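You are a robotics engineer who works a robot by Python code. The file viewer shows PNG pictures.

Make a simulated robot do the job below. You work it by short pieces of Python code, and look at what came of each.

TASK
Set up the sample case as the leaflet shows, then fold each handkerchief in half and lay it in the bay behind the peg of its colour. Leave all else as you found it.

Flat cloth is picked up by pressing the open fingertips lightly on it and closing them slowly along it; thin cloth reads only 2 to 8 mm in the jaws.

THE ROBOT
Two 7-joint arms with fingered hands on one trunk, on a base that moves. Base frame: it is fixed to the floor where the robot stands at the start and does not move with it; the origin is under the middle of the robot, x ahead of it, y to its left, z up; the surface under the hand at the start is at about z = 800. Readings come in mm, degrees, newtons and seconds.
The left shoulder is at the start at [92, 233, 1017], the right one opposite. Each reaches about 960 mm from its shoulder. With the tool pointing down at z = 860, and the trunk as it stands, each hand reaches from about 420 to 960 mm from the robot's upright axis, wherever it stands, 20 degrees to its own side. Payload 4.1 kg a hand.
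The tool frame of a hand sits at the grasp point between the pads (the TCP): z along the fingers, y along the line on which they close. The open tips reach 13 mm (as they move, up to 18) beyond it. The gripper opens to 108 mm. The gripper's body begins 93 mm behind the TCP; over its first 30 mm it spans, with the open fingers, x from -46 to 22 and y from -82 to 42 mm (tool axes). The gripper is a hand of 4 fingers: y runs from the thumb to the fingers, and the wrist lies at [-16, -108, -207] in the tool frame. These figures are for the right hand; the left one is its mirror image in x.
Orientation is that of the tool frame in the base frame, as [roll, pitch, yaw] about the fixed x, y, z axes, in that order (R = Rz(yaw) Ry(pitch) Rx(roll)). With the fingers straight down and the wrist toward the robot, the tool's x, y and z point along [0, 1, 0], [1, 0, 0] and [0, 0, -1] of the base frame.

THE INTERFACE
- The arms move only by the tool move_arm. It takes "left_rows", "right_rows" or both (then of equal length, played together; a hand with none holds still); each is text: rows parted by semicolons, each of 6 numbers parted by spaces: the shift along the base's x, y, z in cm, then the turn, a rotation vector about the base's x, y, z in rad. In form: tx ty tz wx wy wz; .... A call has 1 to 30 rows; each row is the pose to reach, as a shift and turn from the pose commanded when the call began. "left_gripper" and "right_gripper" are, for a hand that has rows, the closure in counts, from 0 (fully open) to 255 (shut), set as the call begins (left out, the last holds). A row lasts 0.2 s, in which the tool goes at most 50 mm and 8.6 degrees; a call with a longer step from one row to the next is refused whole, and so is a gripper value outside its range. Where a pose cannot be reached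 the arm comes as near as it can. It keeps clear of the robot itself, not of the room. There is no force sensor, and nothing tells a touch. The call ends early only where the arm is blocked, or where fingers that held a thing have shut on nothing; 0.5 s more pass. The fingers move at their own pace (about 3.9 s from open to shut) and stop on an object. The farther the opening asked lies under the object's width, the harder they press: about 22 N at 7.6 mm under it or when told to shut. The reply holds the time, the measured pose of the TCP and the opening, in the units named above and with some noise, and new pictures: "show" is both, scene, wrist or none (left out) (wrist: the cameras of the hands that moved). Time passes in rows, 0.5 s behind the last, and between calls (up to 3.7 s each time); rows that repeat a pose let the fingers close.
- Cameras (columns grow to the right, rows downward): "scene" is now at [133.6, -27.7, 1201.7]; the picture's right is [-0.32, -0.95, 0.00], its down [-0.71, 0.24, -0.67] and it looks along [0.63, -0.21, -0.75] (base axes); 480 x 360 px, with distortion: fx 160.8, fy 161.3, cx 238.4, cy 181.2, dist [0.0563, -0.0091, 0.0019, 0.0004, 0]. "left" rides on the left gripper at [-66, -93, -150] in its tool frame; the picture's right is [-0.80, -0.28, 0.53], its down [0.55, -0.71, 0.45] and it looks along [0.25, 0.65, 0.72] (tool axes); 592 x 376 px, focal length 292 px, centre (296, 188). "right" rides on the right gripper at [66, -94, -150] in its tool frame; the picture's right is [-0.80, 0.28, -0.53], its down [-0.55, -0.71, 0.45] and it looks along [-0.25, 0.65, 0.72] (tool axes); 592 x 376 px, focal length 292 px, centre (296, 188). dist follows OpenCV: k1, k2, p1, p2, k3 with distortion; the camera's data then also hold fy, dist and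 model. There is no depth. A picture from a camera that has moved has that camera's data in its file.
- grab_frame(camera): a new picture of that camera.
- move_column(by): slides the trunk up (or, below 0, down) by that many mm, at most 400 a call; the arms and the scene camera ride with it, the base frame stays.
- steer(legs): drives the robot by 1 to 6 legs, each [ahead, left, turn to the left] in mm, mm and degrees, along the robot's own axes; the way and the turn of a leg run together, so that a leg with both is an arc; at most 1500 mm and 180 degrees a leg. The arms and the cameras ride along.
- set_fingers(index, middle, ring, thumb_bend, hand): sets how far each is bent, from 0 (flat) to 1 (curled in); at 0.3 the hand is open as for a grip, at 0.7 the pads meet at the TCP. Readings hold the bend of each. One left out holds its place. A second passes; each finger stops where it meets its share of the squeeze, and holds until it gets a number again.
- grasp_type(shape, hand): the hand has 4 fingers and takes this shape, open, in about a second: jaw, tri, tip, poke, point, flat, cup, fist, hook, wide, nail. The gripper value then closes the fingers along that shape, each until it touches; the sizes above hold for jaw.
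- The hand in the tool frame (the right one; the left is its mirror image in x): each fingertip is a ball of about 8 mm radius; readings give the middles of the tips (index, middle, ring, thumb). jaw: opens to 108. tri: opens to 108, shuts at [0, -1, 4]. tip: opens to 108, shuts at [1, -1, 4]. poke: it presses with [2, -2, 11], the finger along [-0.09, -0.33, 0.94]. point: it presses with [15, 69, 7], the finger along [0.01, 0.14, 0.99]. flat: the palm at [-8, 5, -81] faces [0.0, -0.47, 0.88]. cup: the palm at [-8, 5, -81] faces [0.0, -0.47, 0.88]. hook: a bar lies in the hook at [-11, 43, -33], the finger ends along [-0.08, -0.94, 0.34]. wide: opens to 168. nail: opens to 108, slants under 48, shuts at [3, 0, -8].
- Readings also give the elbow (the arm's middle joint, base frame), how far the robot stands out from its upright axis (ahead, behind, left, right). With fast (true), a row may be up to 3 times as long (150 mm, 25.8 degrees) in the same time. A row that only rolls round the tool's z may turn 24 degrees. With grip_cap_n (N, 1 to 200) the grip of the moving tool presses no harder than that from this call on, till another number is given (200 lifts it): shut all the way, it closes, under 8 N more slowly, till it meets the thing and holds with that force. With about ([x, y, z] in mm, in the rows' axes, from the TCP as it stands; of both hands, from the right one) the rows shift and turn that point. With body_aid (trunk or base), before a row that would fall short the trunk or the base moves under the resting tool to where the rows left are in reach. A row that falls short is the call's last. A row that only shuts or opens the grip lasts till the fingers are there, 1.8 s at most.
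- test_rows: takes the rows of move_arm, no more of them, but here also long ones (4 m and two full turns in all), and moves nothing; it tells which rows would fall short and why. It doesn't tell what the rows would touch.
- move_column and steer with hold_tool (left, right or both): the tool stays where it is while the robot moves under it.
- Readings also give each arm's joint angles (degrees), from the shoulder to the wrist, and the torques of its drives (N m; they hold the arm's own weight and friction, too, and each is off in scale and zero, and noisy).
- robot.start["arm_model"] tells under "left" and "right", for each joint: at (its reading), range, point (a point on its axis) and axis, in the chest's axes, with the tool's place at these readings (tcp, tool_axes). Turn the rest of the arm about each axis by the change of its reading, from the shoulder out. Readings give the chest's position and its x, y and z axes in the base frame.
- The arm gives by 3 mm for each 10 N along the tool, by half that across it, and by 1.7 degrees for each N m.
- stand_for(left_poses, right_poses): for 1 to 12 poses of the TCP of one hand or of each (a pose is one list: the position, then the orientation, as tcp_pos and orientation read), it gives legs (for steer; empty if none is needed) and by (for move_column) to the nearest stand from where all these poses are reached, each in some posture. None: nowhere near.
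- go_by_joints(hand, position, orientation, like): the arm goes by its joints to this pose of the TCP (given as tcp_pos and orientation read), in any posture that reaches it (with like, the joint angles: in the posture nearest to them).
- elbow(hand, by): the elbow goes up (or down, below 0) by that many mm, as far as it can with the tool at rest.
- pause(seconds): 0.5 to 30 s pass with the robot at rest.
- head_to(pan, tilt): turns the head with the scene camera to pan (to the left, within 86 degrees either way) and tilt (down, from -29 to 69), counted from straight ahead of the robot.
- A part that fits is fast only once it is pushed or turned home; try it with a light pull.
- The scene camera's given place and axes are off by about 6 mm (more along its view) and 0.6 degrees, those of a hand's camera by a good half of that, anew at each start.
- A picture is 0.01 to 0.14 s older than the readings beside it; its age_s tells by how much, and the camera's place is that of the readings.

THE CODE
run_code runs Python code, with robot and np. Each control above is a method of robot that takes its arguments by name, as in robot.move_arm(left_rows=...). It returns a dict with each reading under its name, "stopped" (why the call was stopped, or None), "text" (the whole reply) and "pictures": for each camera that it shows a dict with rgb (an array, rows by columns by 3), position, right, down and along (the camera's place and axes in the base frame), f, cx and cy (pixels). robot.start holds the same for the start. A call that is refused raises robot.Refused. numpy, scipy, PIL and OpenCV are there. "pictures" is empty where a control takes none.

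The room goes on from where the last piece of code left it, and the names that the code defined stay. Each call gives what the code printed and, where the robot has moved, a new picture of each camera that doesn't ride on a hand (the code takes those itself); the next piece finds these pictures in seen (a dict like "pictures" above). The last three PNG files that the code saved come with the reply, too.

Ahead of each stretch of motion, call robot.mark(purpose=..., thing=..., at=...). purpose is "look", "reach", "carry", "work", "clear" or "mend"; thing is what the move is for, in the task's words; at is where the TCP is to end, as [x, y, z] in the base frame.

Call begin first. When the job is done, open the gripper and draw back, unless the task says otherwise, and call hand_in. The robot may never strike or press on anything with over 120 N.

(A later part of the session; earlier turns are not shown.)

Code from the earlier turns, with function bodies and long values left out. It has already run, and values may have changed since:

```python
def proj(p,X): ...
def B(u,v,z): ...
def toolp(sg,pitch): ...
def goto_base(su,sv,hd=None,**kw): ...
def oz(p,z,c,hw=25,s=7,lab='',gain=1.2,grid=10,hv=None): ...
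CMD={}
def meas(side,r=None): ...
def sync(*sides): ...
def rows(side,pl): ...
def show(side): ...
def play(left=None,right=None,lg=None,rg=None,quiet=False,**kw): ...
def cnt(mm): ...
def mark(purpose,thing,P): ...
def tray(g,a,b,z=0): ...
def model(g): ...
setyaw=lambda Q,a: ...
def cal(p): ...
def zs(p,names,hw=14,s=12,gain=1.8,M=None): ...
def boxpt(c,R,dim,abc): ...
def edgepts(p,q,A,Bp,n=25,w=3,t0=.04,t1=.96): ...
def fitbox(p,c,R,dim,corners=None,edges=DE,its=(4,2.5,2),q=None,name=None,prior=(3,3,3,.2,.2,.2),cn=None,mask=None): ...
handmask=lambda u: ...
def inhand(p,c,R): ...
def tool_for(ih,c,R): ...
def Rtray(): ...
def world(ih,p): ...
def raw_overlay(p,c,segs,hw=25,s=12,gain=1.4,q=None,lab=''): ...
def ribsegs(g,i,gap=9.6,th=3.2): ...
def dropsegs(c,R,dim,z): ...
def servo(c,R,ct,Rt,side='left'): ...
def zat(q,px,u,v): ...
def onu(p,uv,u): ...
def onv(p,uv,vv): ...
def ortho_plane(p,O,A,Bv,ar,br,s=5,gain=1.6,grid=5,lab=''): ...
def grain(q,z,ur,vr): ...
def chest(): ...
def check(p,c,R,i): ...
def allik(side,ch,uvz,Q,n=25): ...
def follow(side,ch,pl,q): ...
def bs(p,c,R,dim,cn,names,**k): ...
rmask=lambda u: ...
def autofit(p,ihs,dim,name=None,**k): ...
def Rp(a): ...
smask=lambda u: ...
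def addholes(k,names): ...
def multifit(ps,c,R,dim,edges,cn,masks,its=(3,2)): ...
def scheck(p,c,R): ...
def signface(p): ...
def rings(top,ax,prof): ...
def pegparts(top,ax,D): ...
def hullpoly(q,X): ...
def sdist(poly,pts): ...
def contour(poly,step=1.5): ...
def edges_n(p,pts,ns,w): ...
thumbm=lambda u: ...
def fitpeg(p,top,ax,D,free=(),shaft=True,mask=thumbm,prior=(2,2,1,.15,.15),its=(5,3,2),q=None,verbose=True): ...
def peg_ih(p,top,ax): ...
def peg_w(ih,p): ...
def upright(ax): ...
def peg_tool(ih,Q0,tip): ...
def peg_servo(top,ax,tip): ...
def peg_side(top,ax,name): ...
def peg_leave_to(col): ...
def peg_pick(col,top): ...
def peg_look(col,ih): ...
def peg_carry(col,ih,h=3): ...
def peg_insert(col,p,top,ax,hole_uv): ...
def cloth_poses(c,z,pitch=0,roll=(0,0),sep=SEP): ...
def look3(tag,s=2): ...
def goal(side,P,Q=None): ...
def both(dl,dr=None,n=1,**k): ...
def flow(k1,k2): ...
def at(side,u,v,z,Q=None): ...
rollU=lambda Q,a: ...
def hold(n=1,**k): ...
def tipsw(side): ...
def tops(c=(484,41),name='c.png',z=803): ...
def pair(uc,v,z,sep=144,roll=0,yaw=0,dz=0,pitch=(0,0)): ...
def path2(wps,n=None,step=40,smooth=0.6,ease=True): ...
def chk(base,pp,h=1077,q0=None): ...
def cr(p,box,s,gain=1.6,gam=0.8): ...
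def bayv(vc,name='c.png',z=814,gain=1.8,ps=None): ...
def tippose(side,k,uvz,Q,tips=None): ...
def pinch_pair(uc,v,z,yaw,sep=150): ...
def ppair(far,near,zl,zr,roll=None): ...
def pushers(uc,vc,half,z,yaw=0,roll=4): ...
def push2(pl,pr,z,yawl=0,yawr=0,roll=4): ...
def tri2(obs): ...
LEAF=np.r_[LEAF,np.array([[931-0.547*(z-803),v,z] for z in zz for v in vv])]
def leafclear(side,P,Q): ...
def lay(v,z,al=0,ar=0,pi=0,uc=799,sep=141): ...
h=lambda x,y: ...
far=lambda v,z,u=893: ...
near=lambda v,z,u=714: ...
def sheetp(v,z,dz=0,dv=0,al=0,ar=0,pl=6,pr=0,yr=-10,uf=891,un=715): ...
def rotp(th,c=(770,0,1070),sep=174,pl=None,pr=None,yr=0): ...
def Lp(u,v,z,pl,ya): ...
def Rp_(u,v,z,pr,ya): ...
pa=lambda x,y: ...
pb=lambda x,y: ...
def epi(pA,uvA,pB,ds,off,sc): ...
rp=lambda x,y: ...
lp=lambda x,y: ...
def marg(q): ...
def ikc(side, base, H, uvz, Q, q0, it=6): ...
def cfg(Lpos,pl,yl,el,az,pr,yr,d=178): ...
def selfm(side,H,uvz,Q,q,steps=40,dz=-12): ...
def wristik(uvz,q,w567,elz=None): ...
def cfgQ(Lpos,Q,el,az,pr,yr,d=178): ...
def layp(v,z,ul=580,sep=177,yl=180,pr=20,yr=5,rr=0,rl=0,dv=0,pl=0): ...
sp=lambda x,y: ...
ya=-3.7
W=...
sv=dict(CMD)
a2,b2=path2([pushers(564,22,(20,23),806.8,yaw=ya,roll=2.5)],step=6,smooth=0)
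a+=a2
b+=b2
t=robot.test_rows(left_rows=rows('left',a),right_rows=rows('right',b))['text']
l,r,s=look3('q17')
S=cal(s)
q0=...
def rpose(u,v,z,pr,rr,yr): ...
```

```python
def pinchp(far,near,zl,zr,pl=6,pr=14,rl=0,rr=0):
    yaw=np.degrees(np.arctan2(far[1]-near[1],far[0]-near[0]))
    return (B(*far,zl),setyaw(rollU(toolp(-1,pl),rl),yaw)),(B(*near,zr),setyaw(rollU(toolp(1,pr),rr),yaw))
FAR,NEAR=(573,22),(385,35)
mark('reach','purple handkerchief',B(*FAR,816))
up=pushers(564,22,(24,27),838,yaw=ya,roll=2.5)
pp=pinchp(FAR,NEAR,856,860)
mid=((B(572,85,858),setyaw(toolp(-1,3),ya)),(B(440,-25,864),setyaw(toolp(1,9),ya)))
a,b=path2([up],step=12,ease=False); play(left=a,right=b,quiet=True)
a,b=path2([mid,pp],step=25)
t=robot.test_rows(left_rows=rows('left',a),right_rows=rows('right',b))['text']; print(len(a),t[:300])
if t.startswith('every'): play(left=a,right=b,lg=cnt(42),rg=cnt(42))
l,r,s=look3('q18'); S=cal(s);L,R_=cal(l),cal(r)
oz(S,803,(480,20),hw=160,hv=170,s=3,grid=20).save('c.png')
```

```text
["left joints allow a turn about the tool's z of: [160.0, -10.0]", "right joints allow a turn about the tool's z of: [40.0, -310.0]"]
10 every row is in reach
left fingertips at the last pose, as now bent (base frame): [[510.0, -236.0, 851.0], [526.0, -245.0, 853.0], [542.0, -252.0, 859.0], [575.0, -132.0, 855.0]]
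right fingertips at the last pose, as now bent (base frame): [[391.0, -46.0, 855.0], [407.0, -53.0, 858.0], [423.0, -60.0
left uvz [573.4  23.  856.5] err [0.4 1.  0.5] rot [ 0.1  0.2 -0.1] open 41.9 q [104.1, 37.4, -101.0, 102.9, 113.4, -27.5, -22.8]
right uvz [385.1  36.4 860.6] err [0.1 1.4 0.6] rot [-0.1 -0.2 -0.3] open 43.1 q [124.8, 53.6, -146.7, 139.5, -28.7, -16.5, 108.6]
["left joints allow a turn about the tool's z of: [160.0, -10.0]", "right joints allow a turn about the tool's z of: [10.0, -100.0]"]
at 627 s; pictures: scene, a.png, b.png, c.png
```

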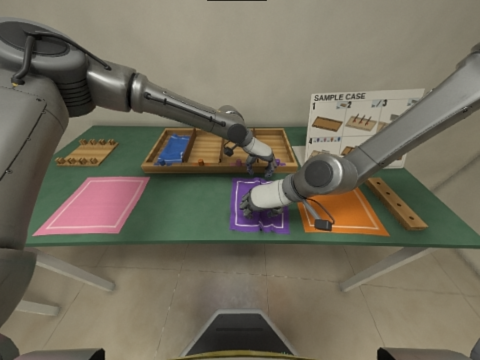

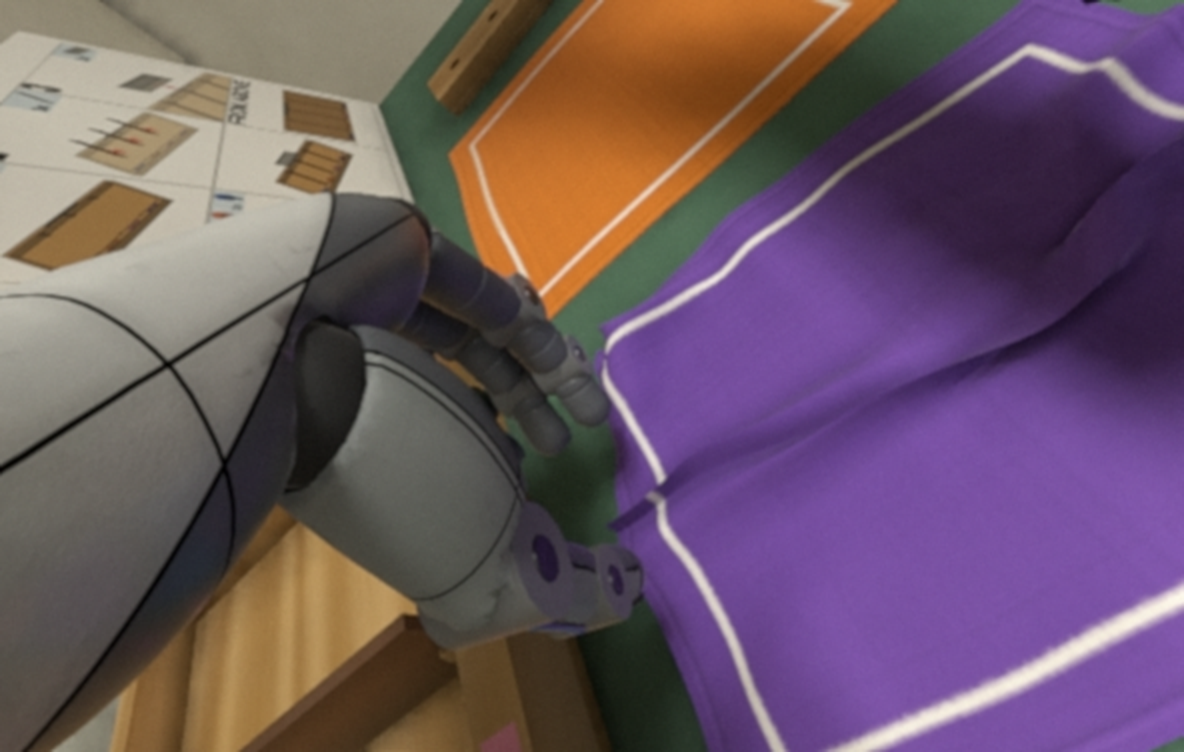

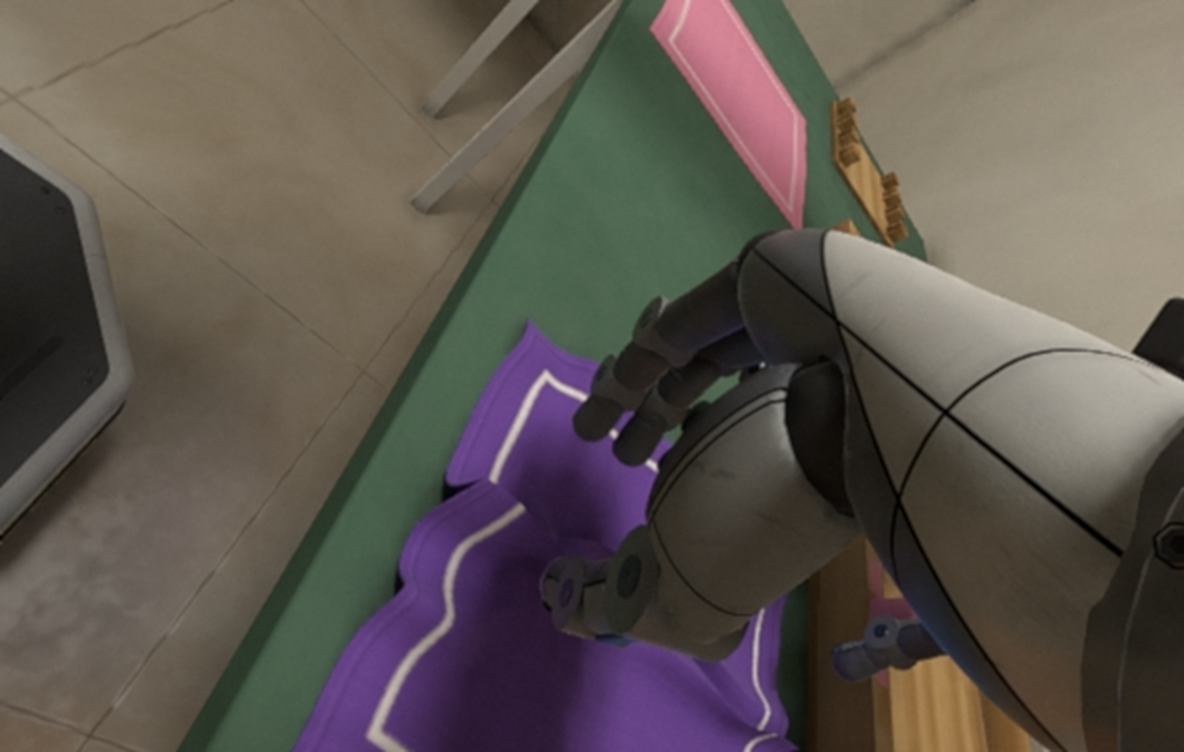

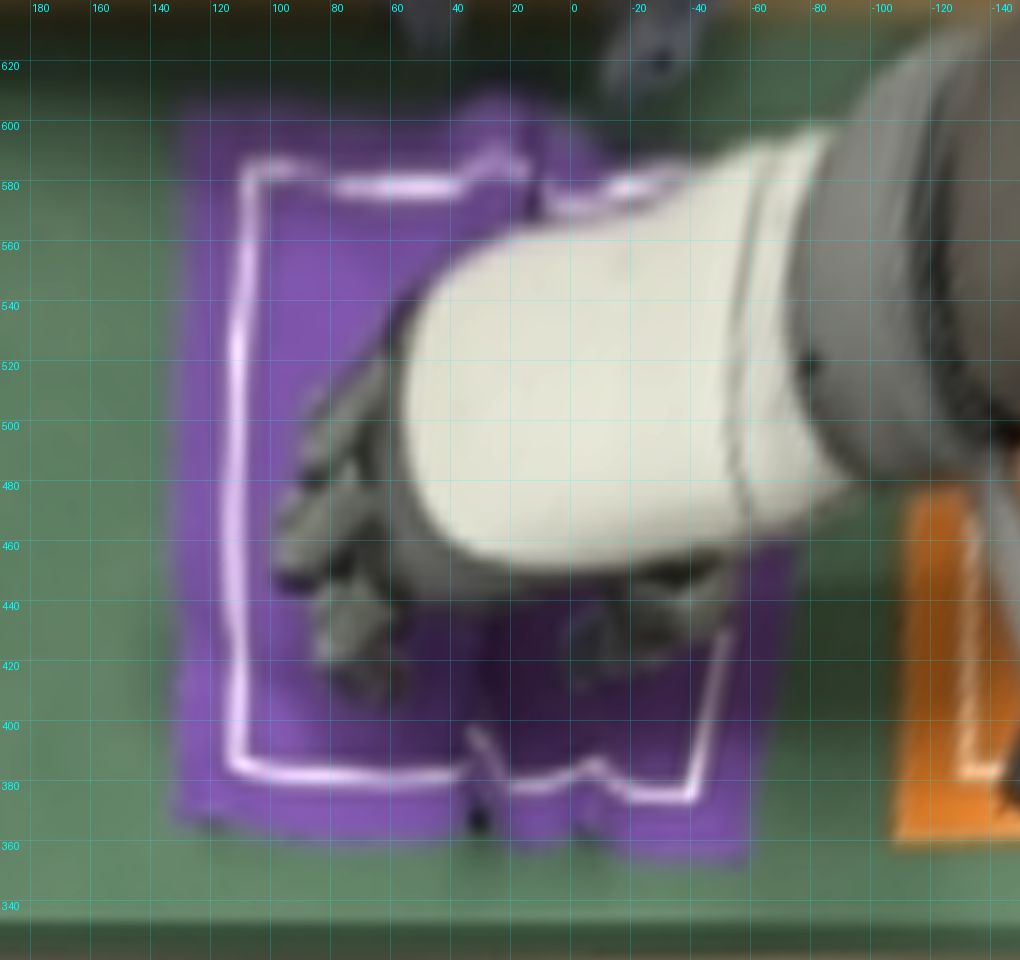

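```python
FAR,NEAR=(574,18.5),(384,34.5)
mark('reach','purple handkerchief',B(*FAR,815))
a,b=path2([pinchp(FAR,NEAR,826,829),pinchp(FAR,NEAR,814.8,817.8)],step=12,smooth=0)
t=robot.test_rows(left_rows=rows('left',a),right_rows=rows('right',b))['text']; print(len(a),t[:300])
if t.startswith('every'):
    play(left=a,right=b)
    print(tipsw('left'),tipsw('right'))
    a,b=path2([pinchp(FAR,NEAR,816.3,819)],n=6,ease=False)
    play(left=a,right=b,lg=cnt(12),rg=cnt(12))
l,r,s=look3('q19'); S=cal(s);L,R_=cal(l),cal(r)
oz(S,803,(480,20),hw=160,hv=170,s=3,grid=20).save('c.png')
```

```text
6 every row is in reach
left fingertips at the last pose, as now bent (base frame): [[523.0, -210.0, 810.0], [539.0, -218.0, 812.0], [554.0, -225.0, 817.0], [557.0, -163.0, 812.0]]
right fingertips at the last pose, as now bent (base frame): [[378.0, -76.0, 812.0], [393.0, -83.0, 816.0], [407.0, -90.0
left uvz [574.1  19.7 814.9] err [0.1 1.2 0.1] rot [0.1 0.4 0.2] open 41.9 q [100.7, 35.0, -102.9, 101.6, 109.7, -24.9, -22.5]
right uvz [384.3  35.7 818. ] err [0.3 1.2 0.2] rot [ 0.1 -0.   0.2] open 43.1 q [117.4, 50.3, -146.6, 138.2, -29.9, -22.6, 106.7]
["left joints allow a turn about the tool's z of: [160.0, 0.0]", "right joints allow a turn about the tool's z of: [10.0, -100.0]"]
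[[563.8  -8.1 810.1]
 [582.   -9.5 811.2]
 [597.8 -10.9 818.2]
 [578.4  48.9 812.5]] [[379.8  65.2 812.4]
 [397.7  64.7 816.2]
 [412.5  62.7 824.8]
 [384.7   6.1 815.4]]
left uvz [574.1  19.7 815.8] err [ 0.1  1.2 -0.5] rot [0.1 0.3 0.2] open 9.0 q [100.8, 35.0, -102.8, 101.6, 109.8, -24.9, -22.4]
right uvz [384.2  35.7 818.8] err [ 0.2  1.2 -0.2] rot [ 0.1 -0.1  0.2] open 12.1 q [117.5, 50.4, -146.6, 138.2, -29.9, -22.5, 106.7]
["left joints allow a turn about the tool's z of: [160.0, 0.0]", "right joints allow a turn about the tool's z of: [10.0, -100.0]"]
at 632 s; pictures: scene, a.png, b.png, c.png
```

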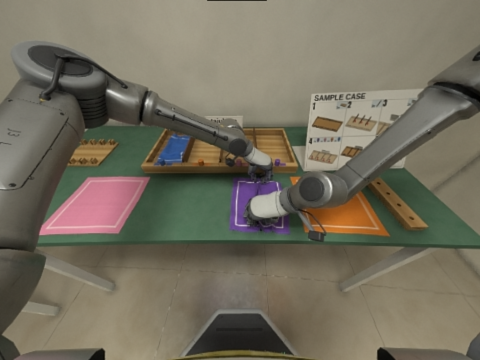

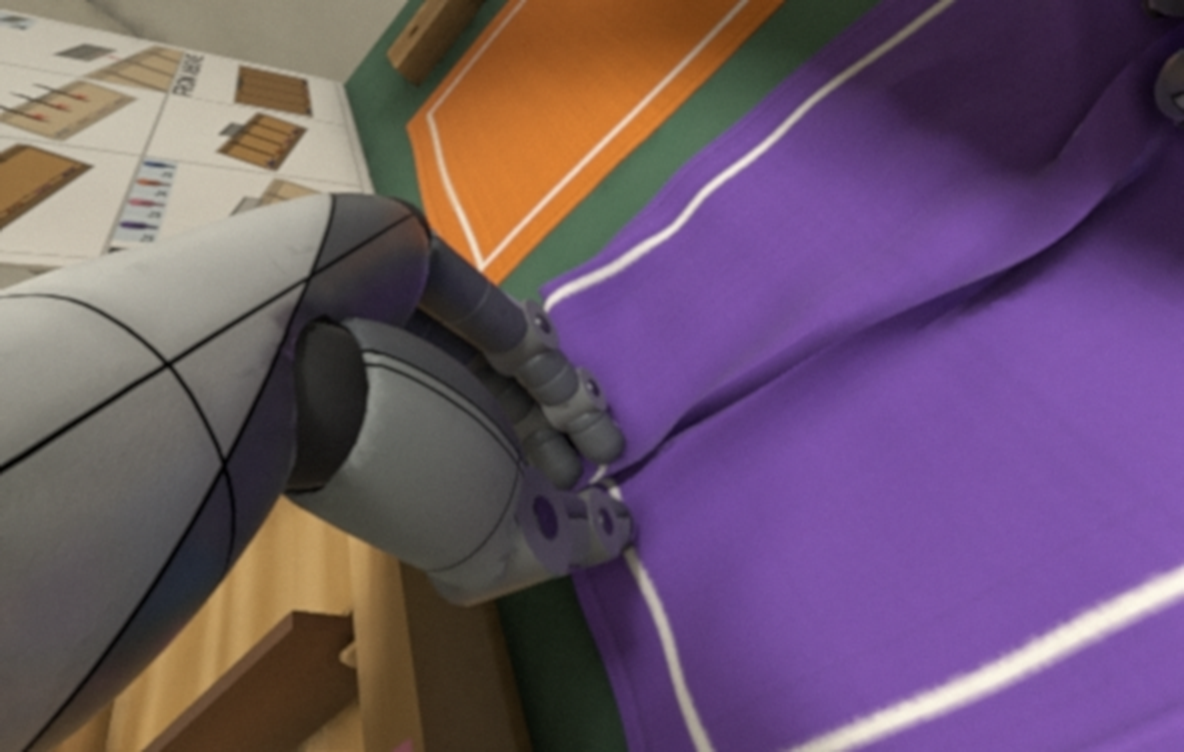

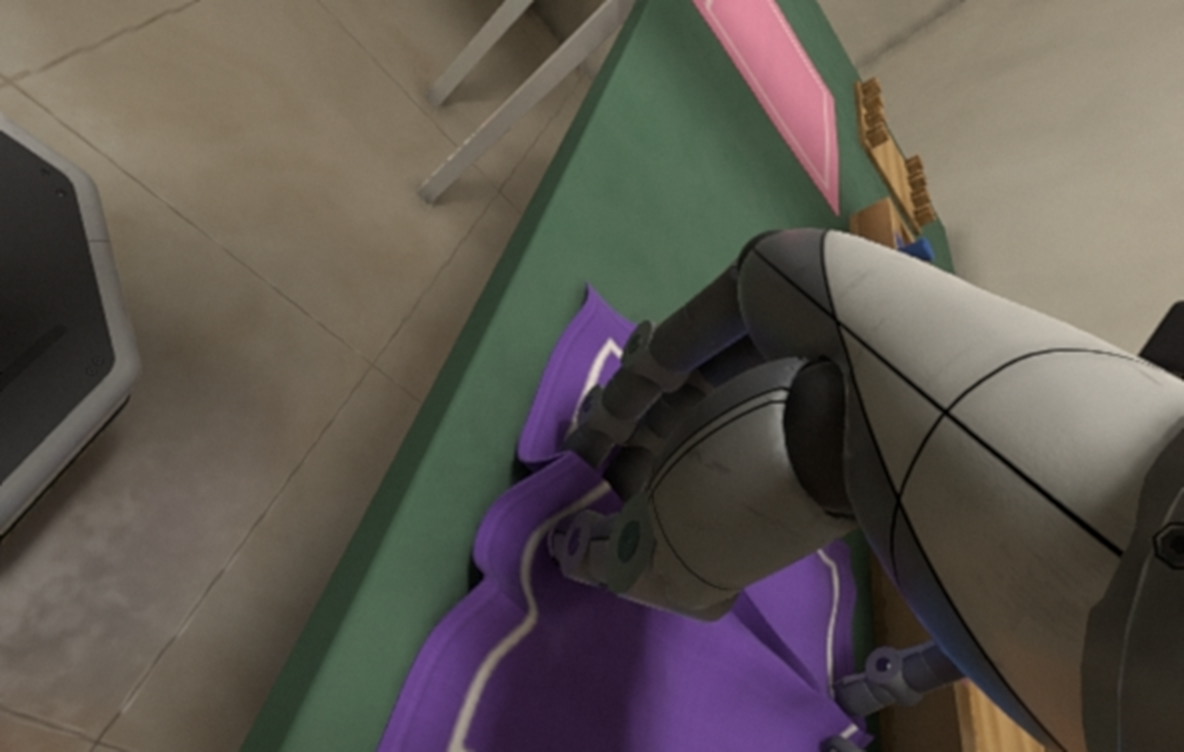

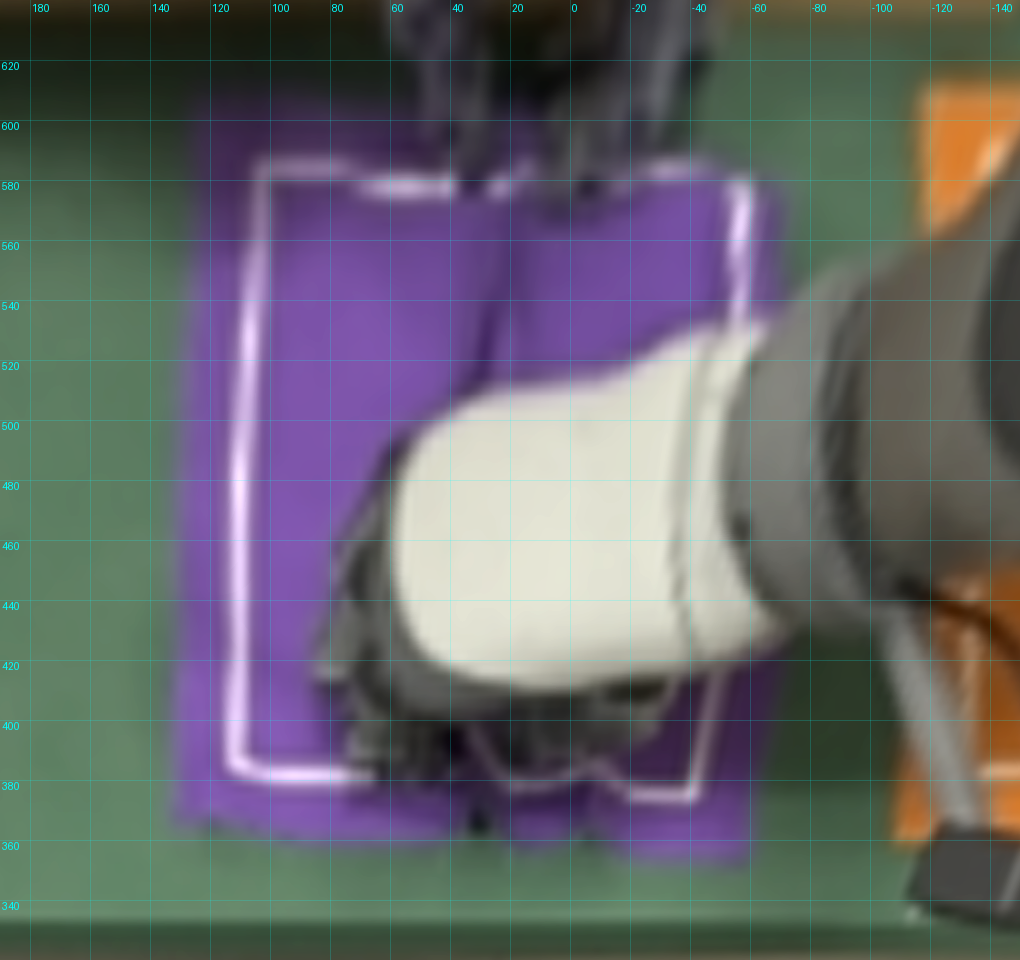

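```python
cr(l,(260,200,360,290),9,gain=2.6).save('a.png'); cr(r,(380,310,460,376),10,gain=2.8).save('b.png')
print(tipsw('left'))
for t_ in tipsw('left'): print((proj(L,B(*t_))+.5-np.array([260,200]))*9,(proj(R_,B(*t_))+.5-np.array([380,310]))*10)
```

```text
[[566.7   7.9 810.9]
 [583.9   5.6 812.6]
 [599.8   7.9 817.7]
 [575.9  32.7 812.9]]
[388.2 219.3] [373.4 657.4]
[199.9 331.5] [479.8 740.4]
[ 16.2 465.4] [611.  764.2]
[406.2 567.9] [432.9 391.7]
at 632 s; pictures: a.png, b.png
```

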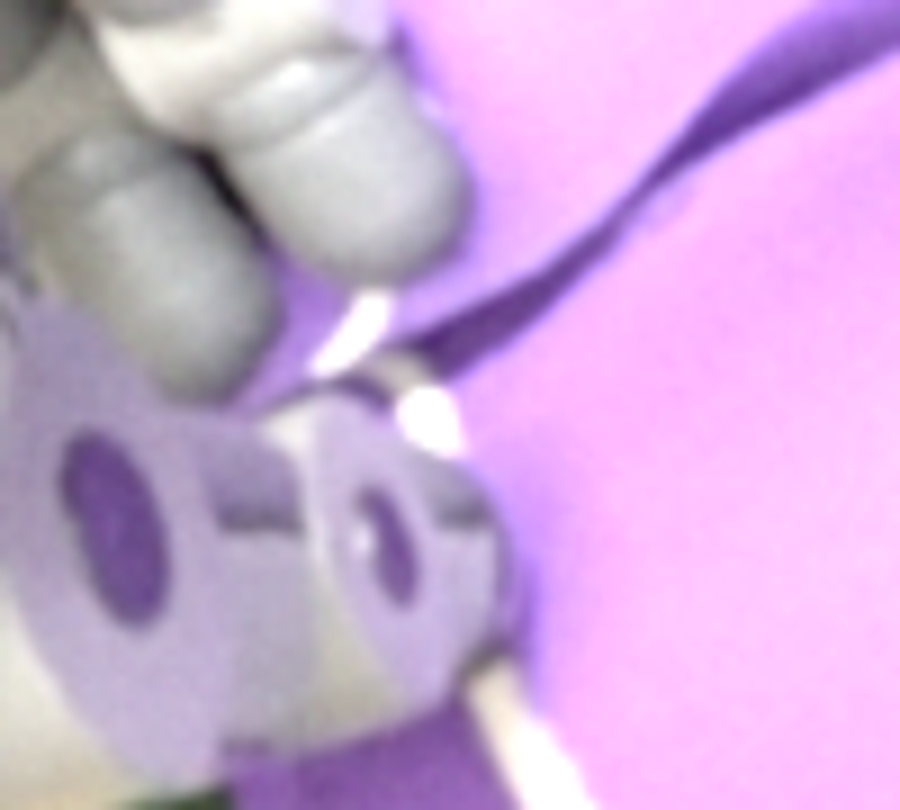

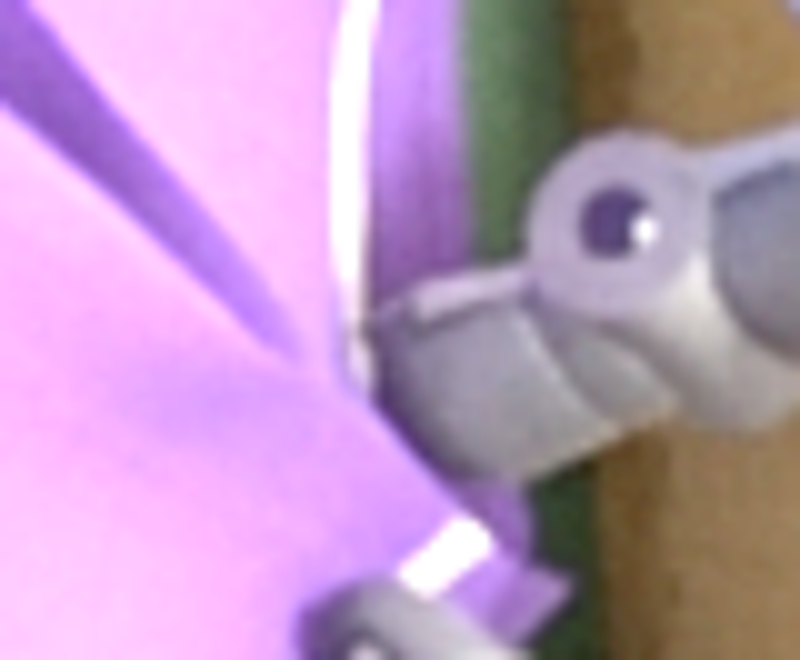

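```python
ap=tri2([(L,(260+320/9-.5,200+370/9-.5)),(R_,(380+478/10-.5,310+530/10-.5))]); print(ap)
if ap[0][2]>815:
    hold(3,lg=255,rg=255)
    mark('carry','purple handkerchief',B(480,27,1000))
    a,b=path2([pinchp(FAR,NEAR,850,853)],step=12)
    play(left=a,right=b)
    l,r,s=look3('q20')
```

```text
(array([572.7,  20.1, 818.5]), [array([0.5, 0.2]), array([0.3, 0.2])])
left uvz [574.8  19.7 818.4] err [0.8 1.2 2.1] rot [0.  0.2 0.2] open 0.0 q [100.9, 35.2, -102.6, 101.6, 109.8, -25.0, -22.5]
right uvz [384.3  35.8 819.2] err [0.3 1.3 0.2] rot [-0.  -0.   0.2] open 0.0 q [117.6, 50.4, -146.6, 138.2, -29.8, -22.4, 106.7]
["left joints allow a turn about the tool's z of: [160.0, 0.0]", "right joints allow a turn about the tool's z of: [10.0, -100.0]"]
left uvz [573.9  19.8 850.2] err [-0.1  1.3  0.2] rot [0.1 0.3 0.2] open 0.0 q [103.0, 36.8, -100.3, 102.2, 112.9, -28.0, -23.4]
right uvz [383.5  35.4 852.9] err [-0.5  0.9 -0.1] rot [-0.  -0.   0.2] open 0.0 q [123.2, 53.5, -146.6, 139.9, -27.5, -18.1, 106.8]
["left joints allow a turn about the tool's z of: [160.0, -10.0]", "right joints allow a turn about the tool's z of: [10.0, -100.0]"]
at 635 s; pictures: scene, a.png, b.png
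```

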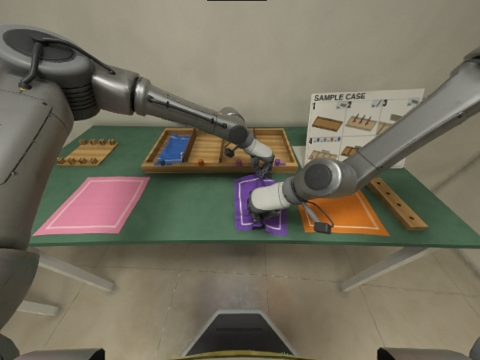

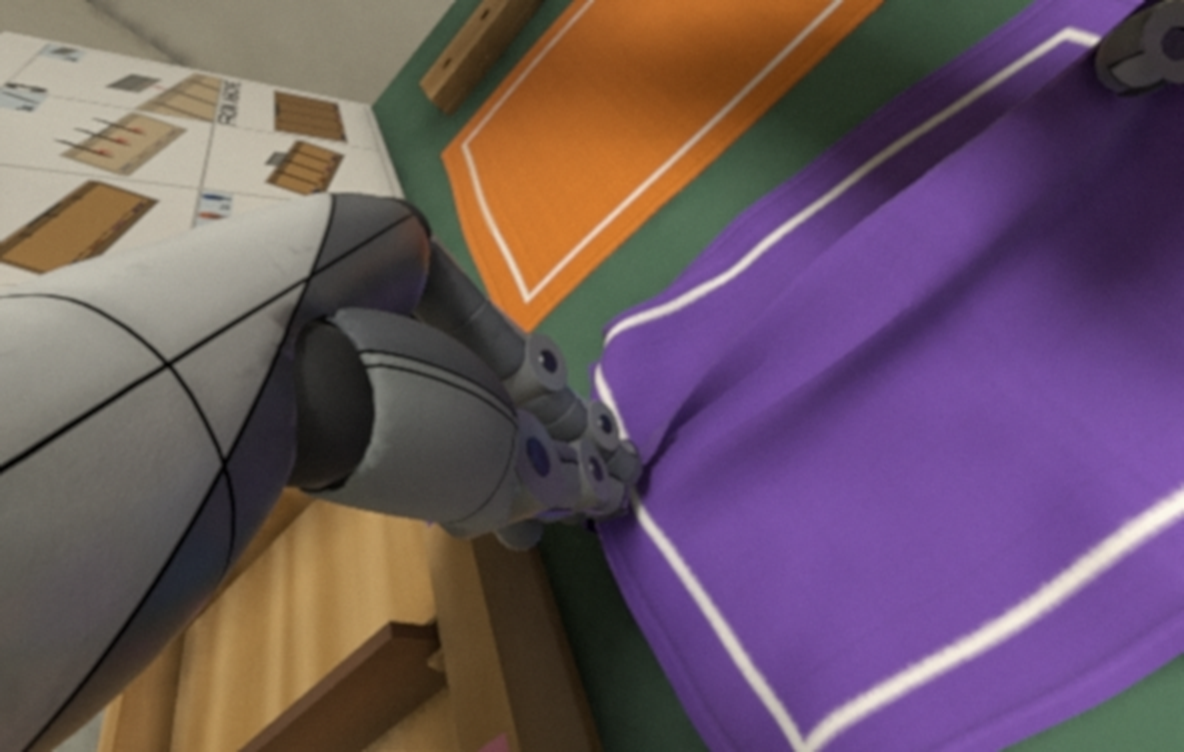

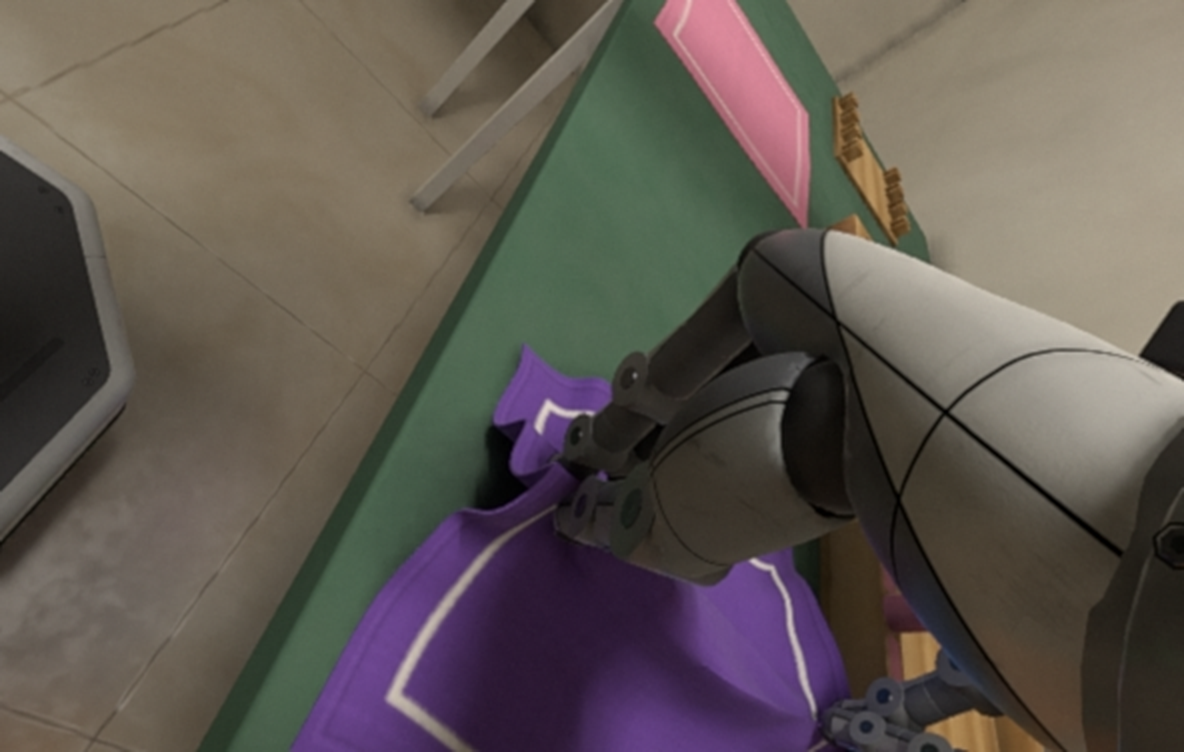

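```python
W=[pinchp((578,19),(388,33),920,921),pinchp((600,25),(409,27),985,985)]
a,b=path2(W,step=25)
t=robot.test_rows(left_rows=rows('left',a),right_rows=rows('right',b))['text']; print(len(a),t[:300])
if t.startswith('every'): play(left=a,right=b); robot.pause(seconds=0.8)
l,r,s=look3('q21'); S=cal(s);L,R_=cal(l),cal(r)
cr(s,(210,120,330,240),7,gain=1.5).save('c.png')
```

```text
8 every row is in reach
left fingertips at the last pose, as now bent (base frame): [[559.0, -190.0, 979.0], [578.0, -194.0, 982.0], [594.0, -201.0, 988.0], [569.0, -187.0, 981.0]]
right fingertips at the last pose, as now bent (base frame): [[384.0, -114.0, 978.0], [401.0, -123.0, 982.0], [417.0, -13
left uvz [600.1  25.3 985.7] err [0.1 0.3 0.7] rot [ 0.   0.4 -0.3] open 0.0 q [110.0, 40.9, -91.0, 95.6, 124.0, -42.3, -25.7]
right uvz [408.7  27.3 985. ] err [-0.3  0.3  0. ] rot [ 0.   0.1 -0.2] open 0.0 q [138.8, 66.7, -139.9, 132.2, -29.6, 12.7, 115.8]
["left joints allow a turn about the tool's z of: [110.0, -20.0]", "right joints allow a turn about the tool's z of: [10.0, -100.0]"]
at 638 s; pictures: scene, a.png, b.png, c.png
```

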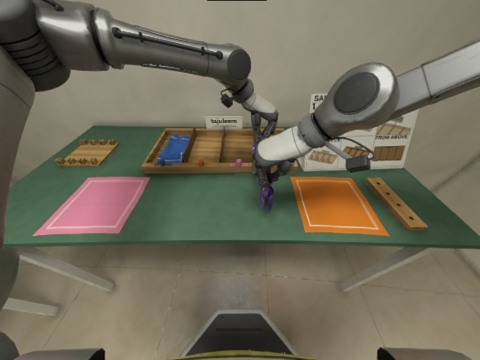

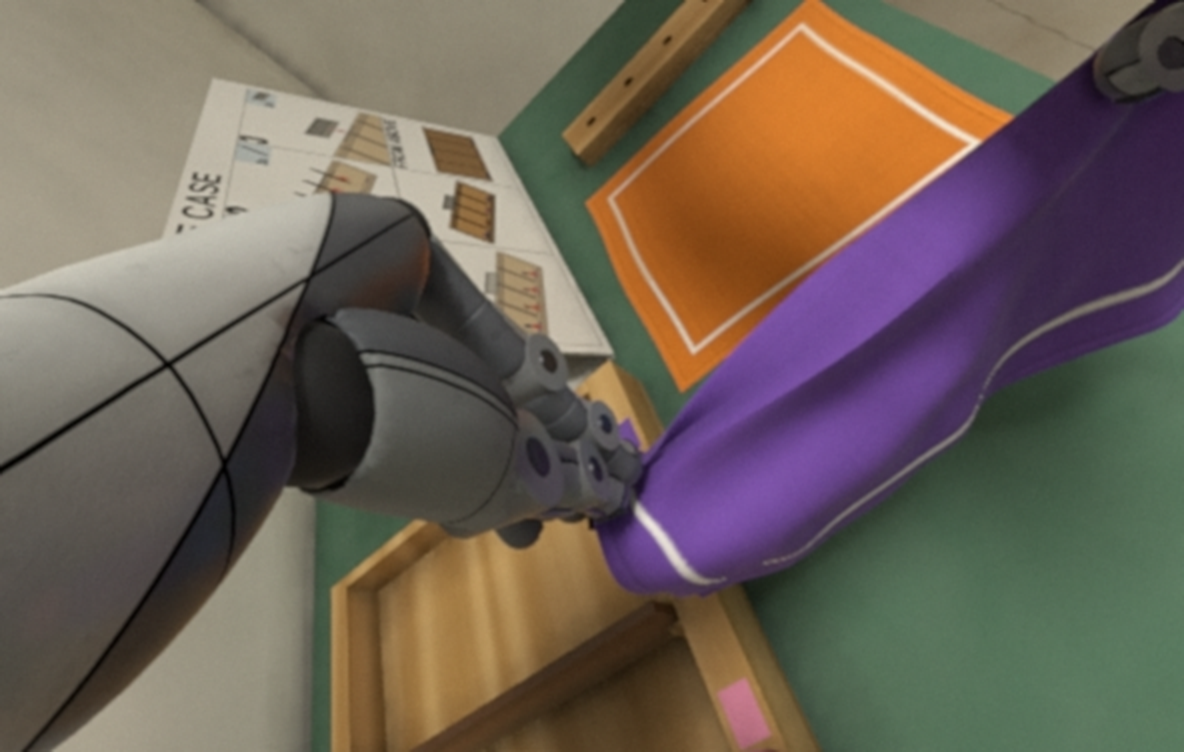

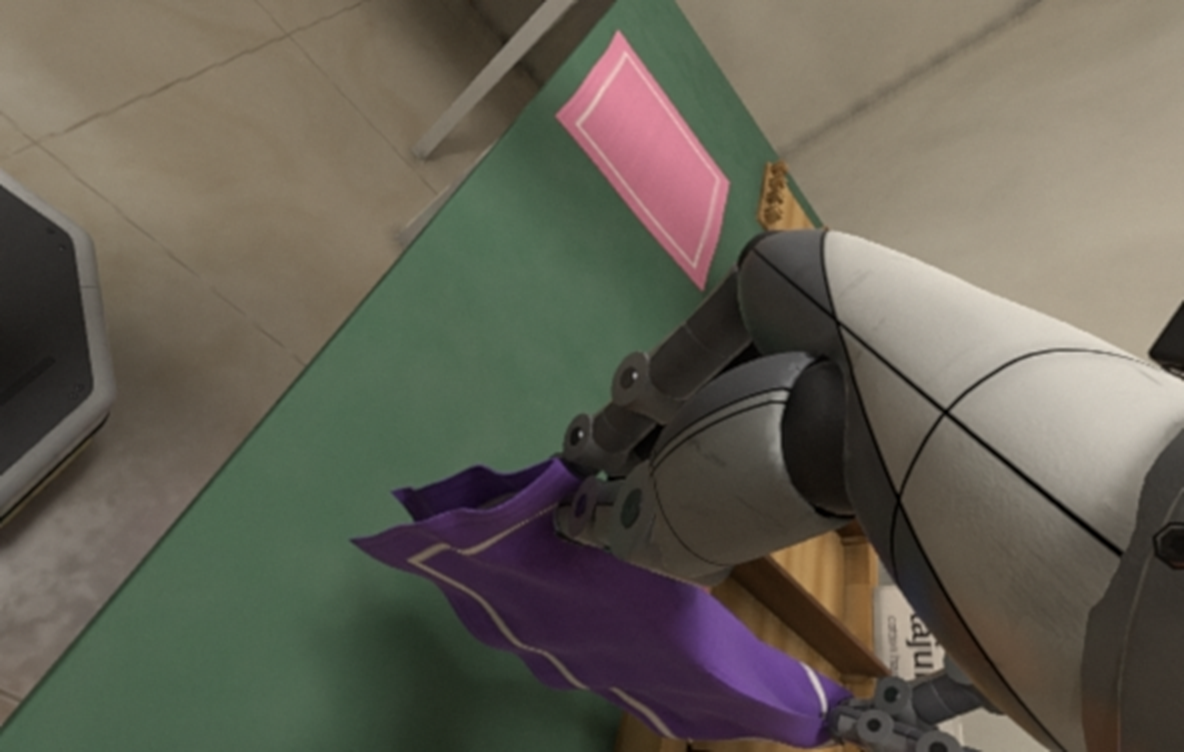

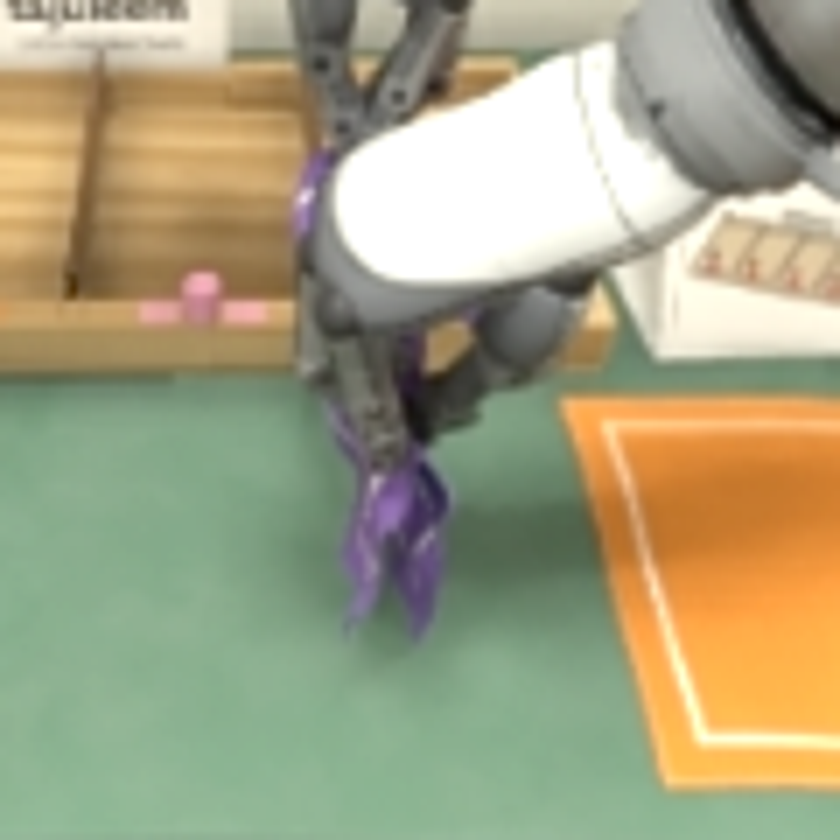

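```python
sp=lambda x,y:(210+x/7-.5,120+y/7-.5)
print('near +v',tri2([(S,sp(348,638)),(R_,h(391,492))]))
print('near -v',tri2([(S,sp(420,644)),(R_,h(349,541))]))
print('+v white line on v=40',[onv(L,h(*q),40).round() for q in ((770,562),(850,513),(965,428),(1030,335),(1160,283))])
print('-v white line on v=10',[onv(R_,h(*q),10).round() for q in ((413,562),(480,600),(540,652),(585,687),(670,738))])
print(tipsw('left'),tipsw('right'))
```

```text
near +v (array([386.3,  38.4, 877.5]), [array([0.2, 0.3]), array([ 1.1, -0. ])])
near -v (array([379.4,   9.5, 883.6]), [array([0.2, 0.2]), array([ 1.1, -0.1])])
+v white line on v=40 [array([589.,  40., 888.]), array([552.,  40., 888.]), array([502.,  40., 901.]), array([475.,  40., 936.]), array([438.,  40., 917.])]
-v white line on v=10 [array([401.,  10., 899.]), array([433.,  10., 904.]), array([484.,  10., 888.]), array([525.,  10., 879.]), array([595.,  10., 881.])]
[[589.8  22.4 980.6]
 [609.3  25.5 983.2]
 [627.3  25.7 988.3]
 [598.   27.1 981.9]] [[399.3  31.8 978. ]
 [417.6  28.  981.9]
 [436.1  27.3 991.6]
 [408.5  20.7 981.2]]
at 638 s; pictures: none, as the robot has not moved
```

```python
def lp2(uf,vf,zf,un,vn,zn,pl=6,pr=14,rl=0,rr=0,yl=0,yr=0):
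    return (B(uf,vf,zf),setyaw(rollU(toolp(-1,pl),rl),yl)),(B(un,vn,zn),setyaw(rollU(toolp(1,pr),rr),yr))
mark('carry','purple handkerchief',B(894,95,1010))
W=[lp2(640,70,1018,448,70,1010),lp2(738,226,1018,546,226,1010)]
a,b=path2(W,step=35)
t=robot.test_rows(left_rows=rows('left',a),right_rows=rows('right',b))['text']; print(len(a),t[:300])
if t.startswith('every'):
    play(left=a,right=b)
    goto_base(122,-30); sync(); show('left'); show('right')
    robot.pause(seconds=0.6)
l,r,s=look3('q22'); S=cal(s);L,R_=cal(l),cal(r)
cr(s,(150,100,330,240),5,gain=1.5).save('c.png')
```

```text
9 every row is in reach
left fingertips at the last pose, as now bent (base frame): [[760.0, -52.0, 1012.0], [779.0, -56.0, 1015.0], [795.0, -62.0, 1021.0], [769.0, -50.0, 1014.0]]
right fingertips at the last pose, as now bent (base frame): [[584.0, 23.0, 1003.0], [600.0, 14.0, 1007.0], [616.0, 6.0, 
left uvz [ 737.9  226.7 1017.9] err [-0.1  0.7 -0.1] rot [0.1 0.2 0. ] open 0.0 q [99.9, 45.7, -79.5, 61.6, 131.7, -71.2, -57.8]
right uvz [ 546.7  226.1 1010.4] err [0.7 0.1 0.4] rot [ 0.  -0.2  0. ] open 0.0 q [129.6, 35.8, -123.7, 95.7, -12.7, 21.5, 115.8]
["left joints allow a turn about the tool's z of: [20.0, -90.0]", "right joints allow a turn about the tool's z of: [60.0, -90.0]"]
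base [124.2 -35.4] -21.2
left uvz [ 888.3   90.5 1018.4] err [0. 0. 0.] rot [0. 0. 0.] open 0.0 q [99.9, 45.6, -79.5, 61.4, 131.7, -71.2, -57.8]
right uvz [ 695.8   90.7 1010.4] err [0. 0. 0.] rot [0. 0. 0.] open 0.0 q [129.6, 35.8, -123.7, 95.9, -12.7, 21.4, 115.8]
at 645 s; pictures: scene, a.png, b.png, c.png
```

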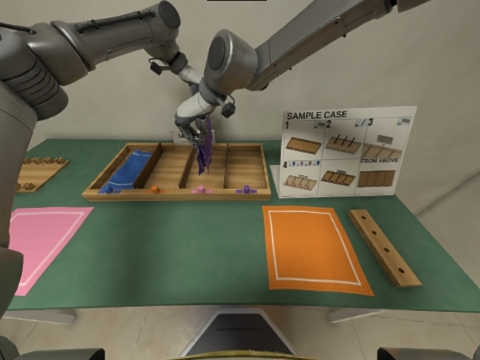

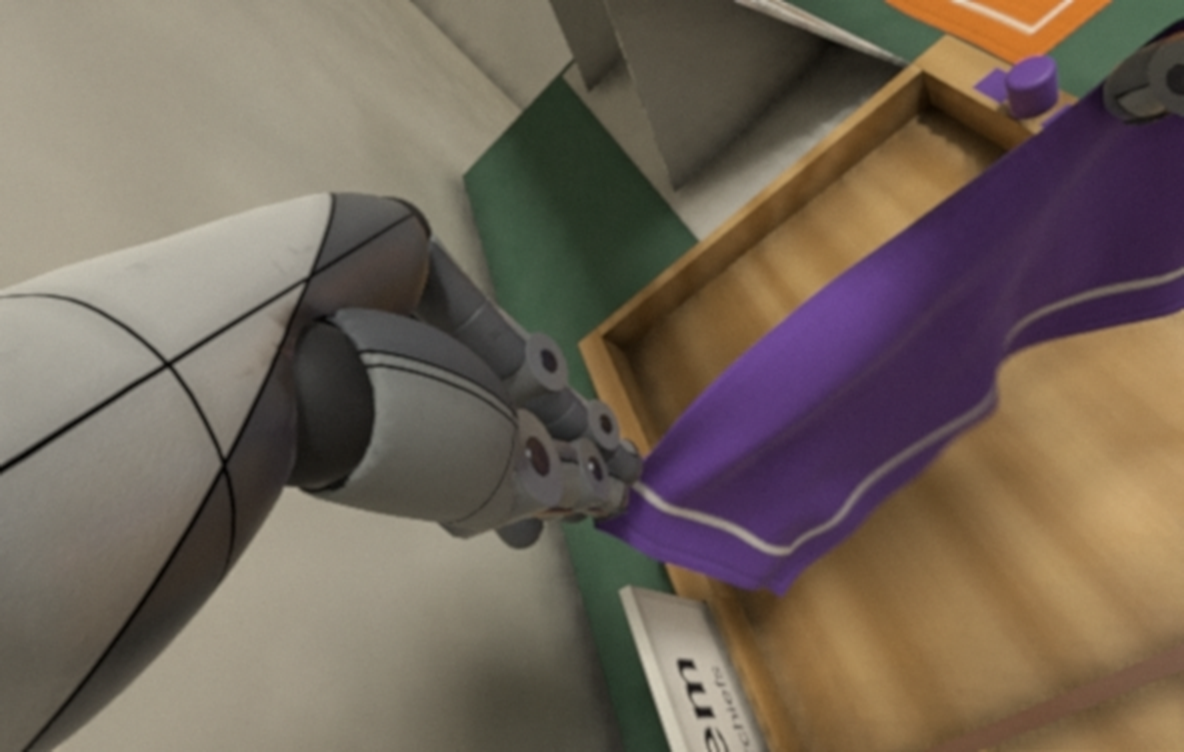

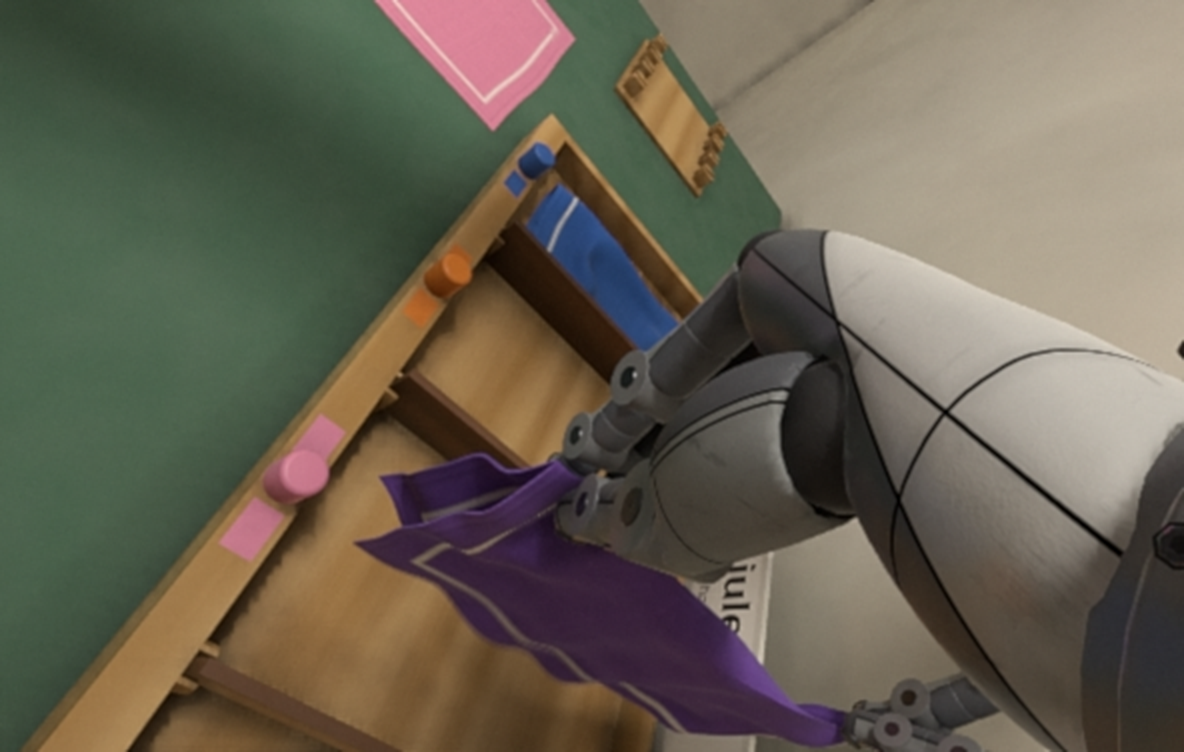

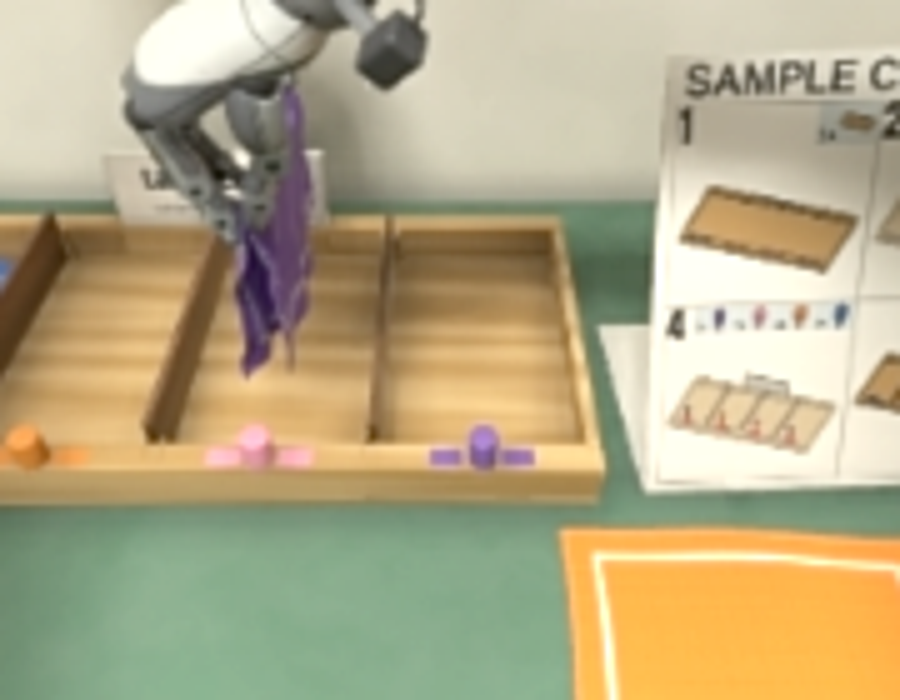

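```python
oz(S,842.5,(790,-40),hw=180,hv=170,s=3,grid=20).save('c.png')
oz(L,842.5,(790,-40),hw=180,hv=170,s=3,grid=20,gain=1.6).save('a.png')
oz(R_,842.5,(790,-40),hw=180,hv=170,s=3,grid=20,gain=1.6).save('b.png')
sp=lambda x,y:(150+x/5-.5,100+y/5-.5)
print('near +v',tri2([(S,sp(246,376)),(R_,h(380,476))]))
print('near -v',tri2([(S,sp(291,372)),(R_,h(355,544))]))
print('far +v corner',[onv(L,h(781,595),v).round() for v in (95,105,115)],'far ridge end',onv(L,h(596,527),90).round())
```

```text
near +v (array([664.4, 102. , 905.7]), [array([0.1, 0. ]), array([ 0.3, -0.3])])
near -v (array([671.6,  73.2, 902.8]), [array([-0., -0.]), array([-0.2,  0.2])])
far +v corner [array([905.,  95., 840.]), array([894., 105., 875.]), array([884., 115., 910.])] far ridge end [906.  90. 996.]
at 645 s; pictures: c.png, a.png, b.png
```

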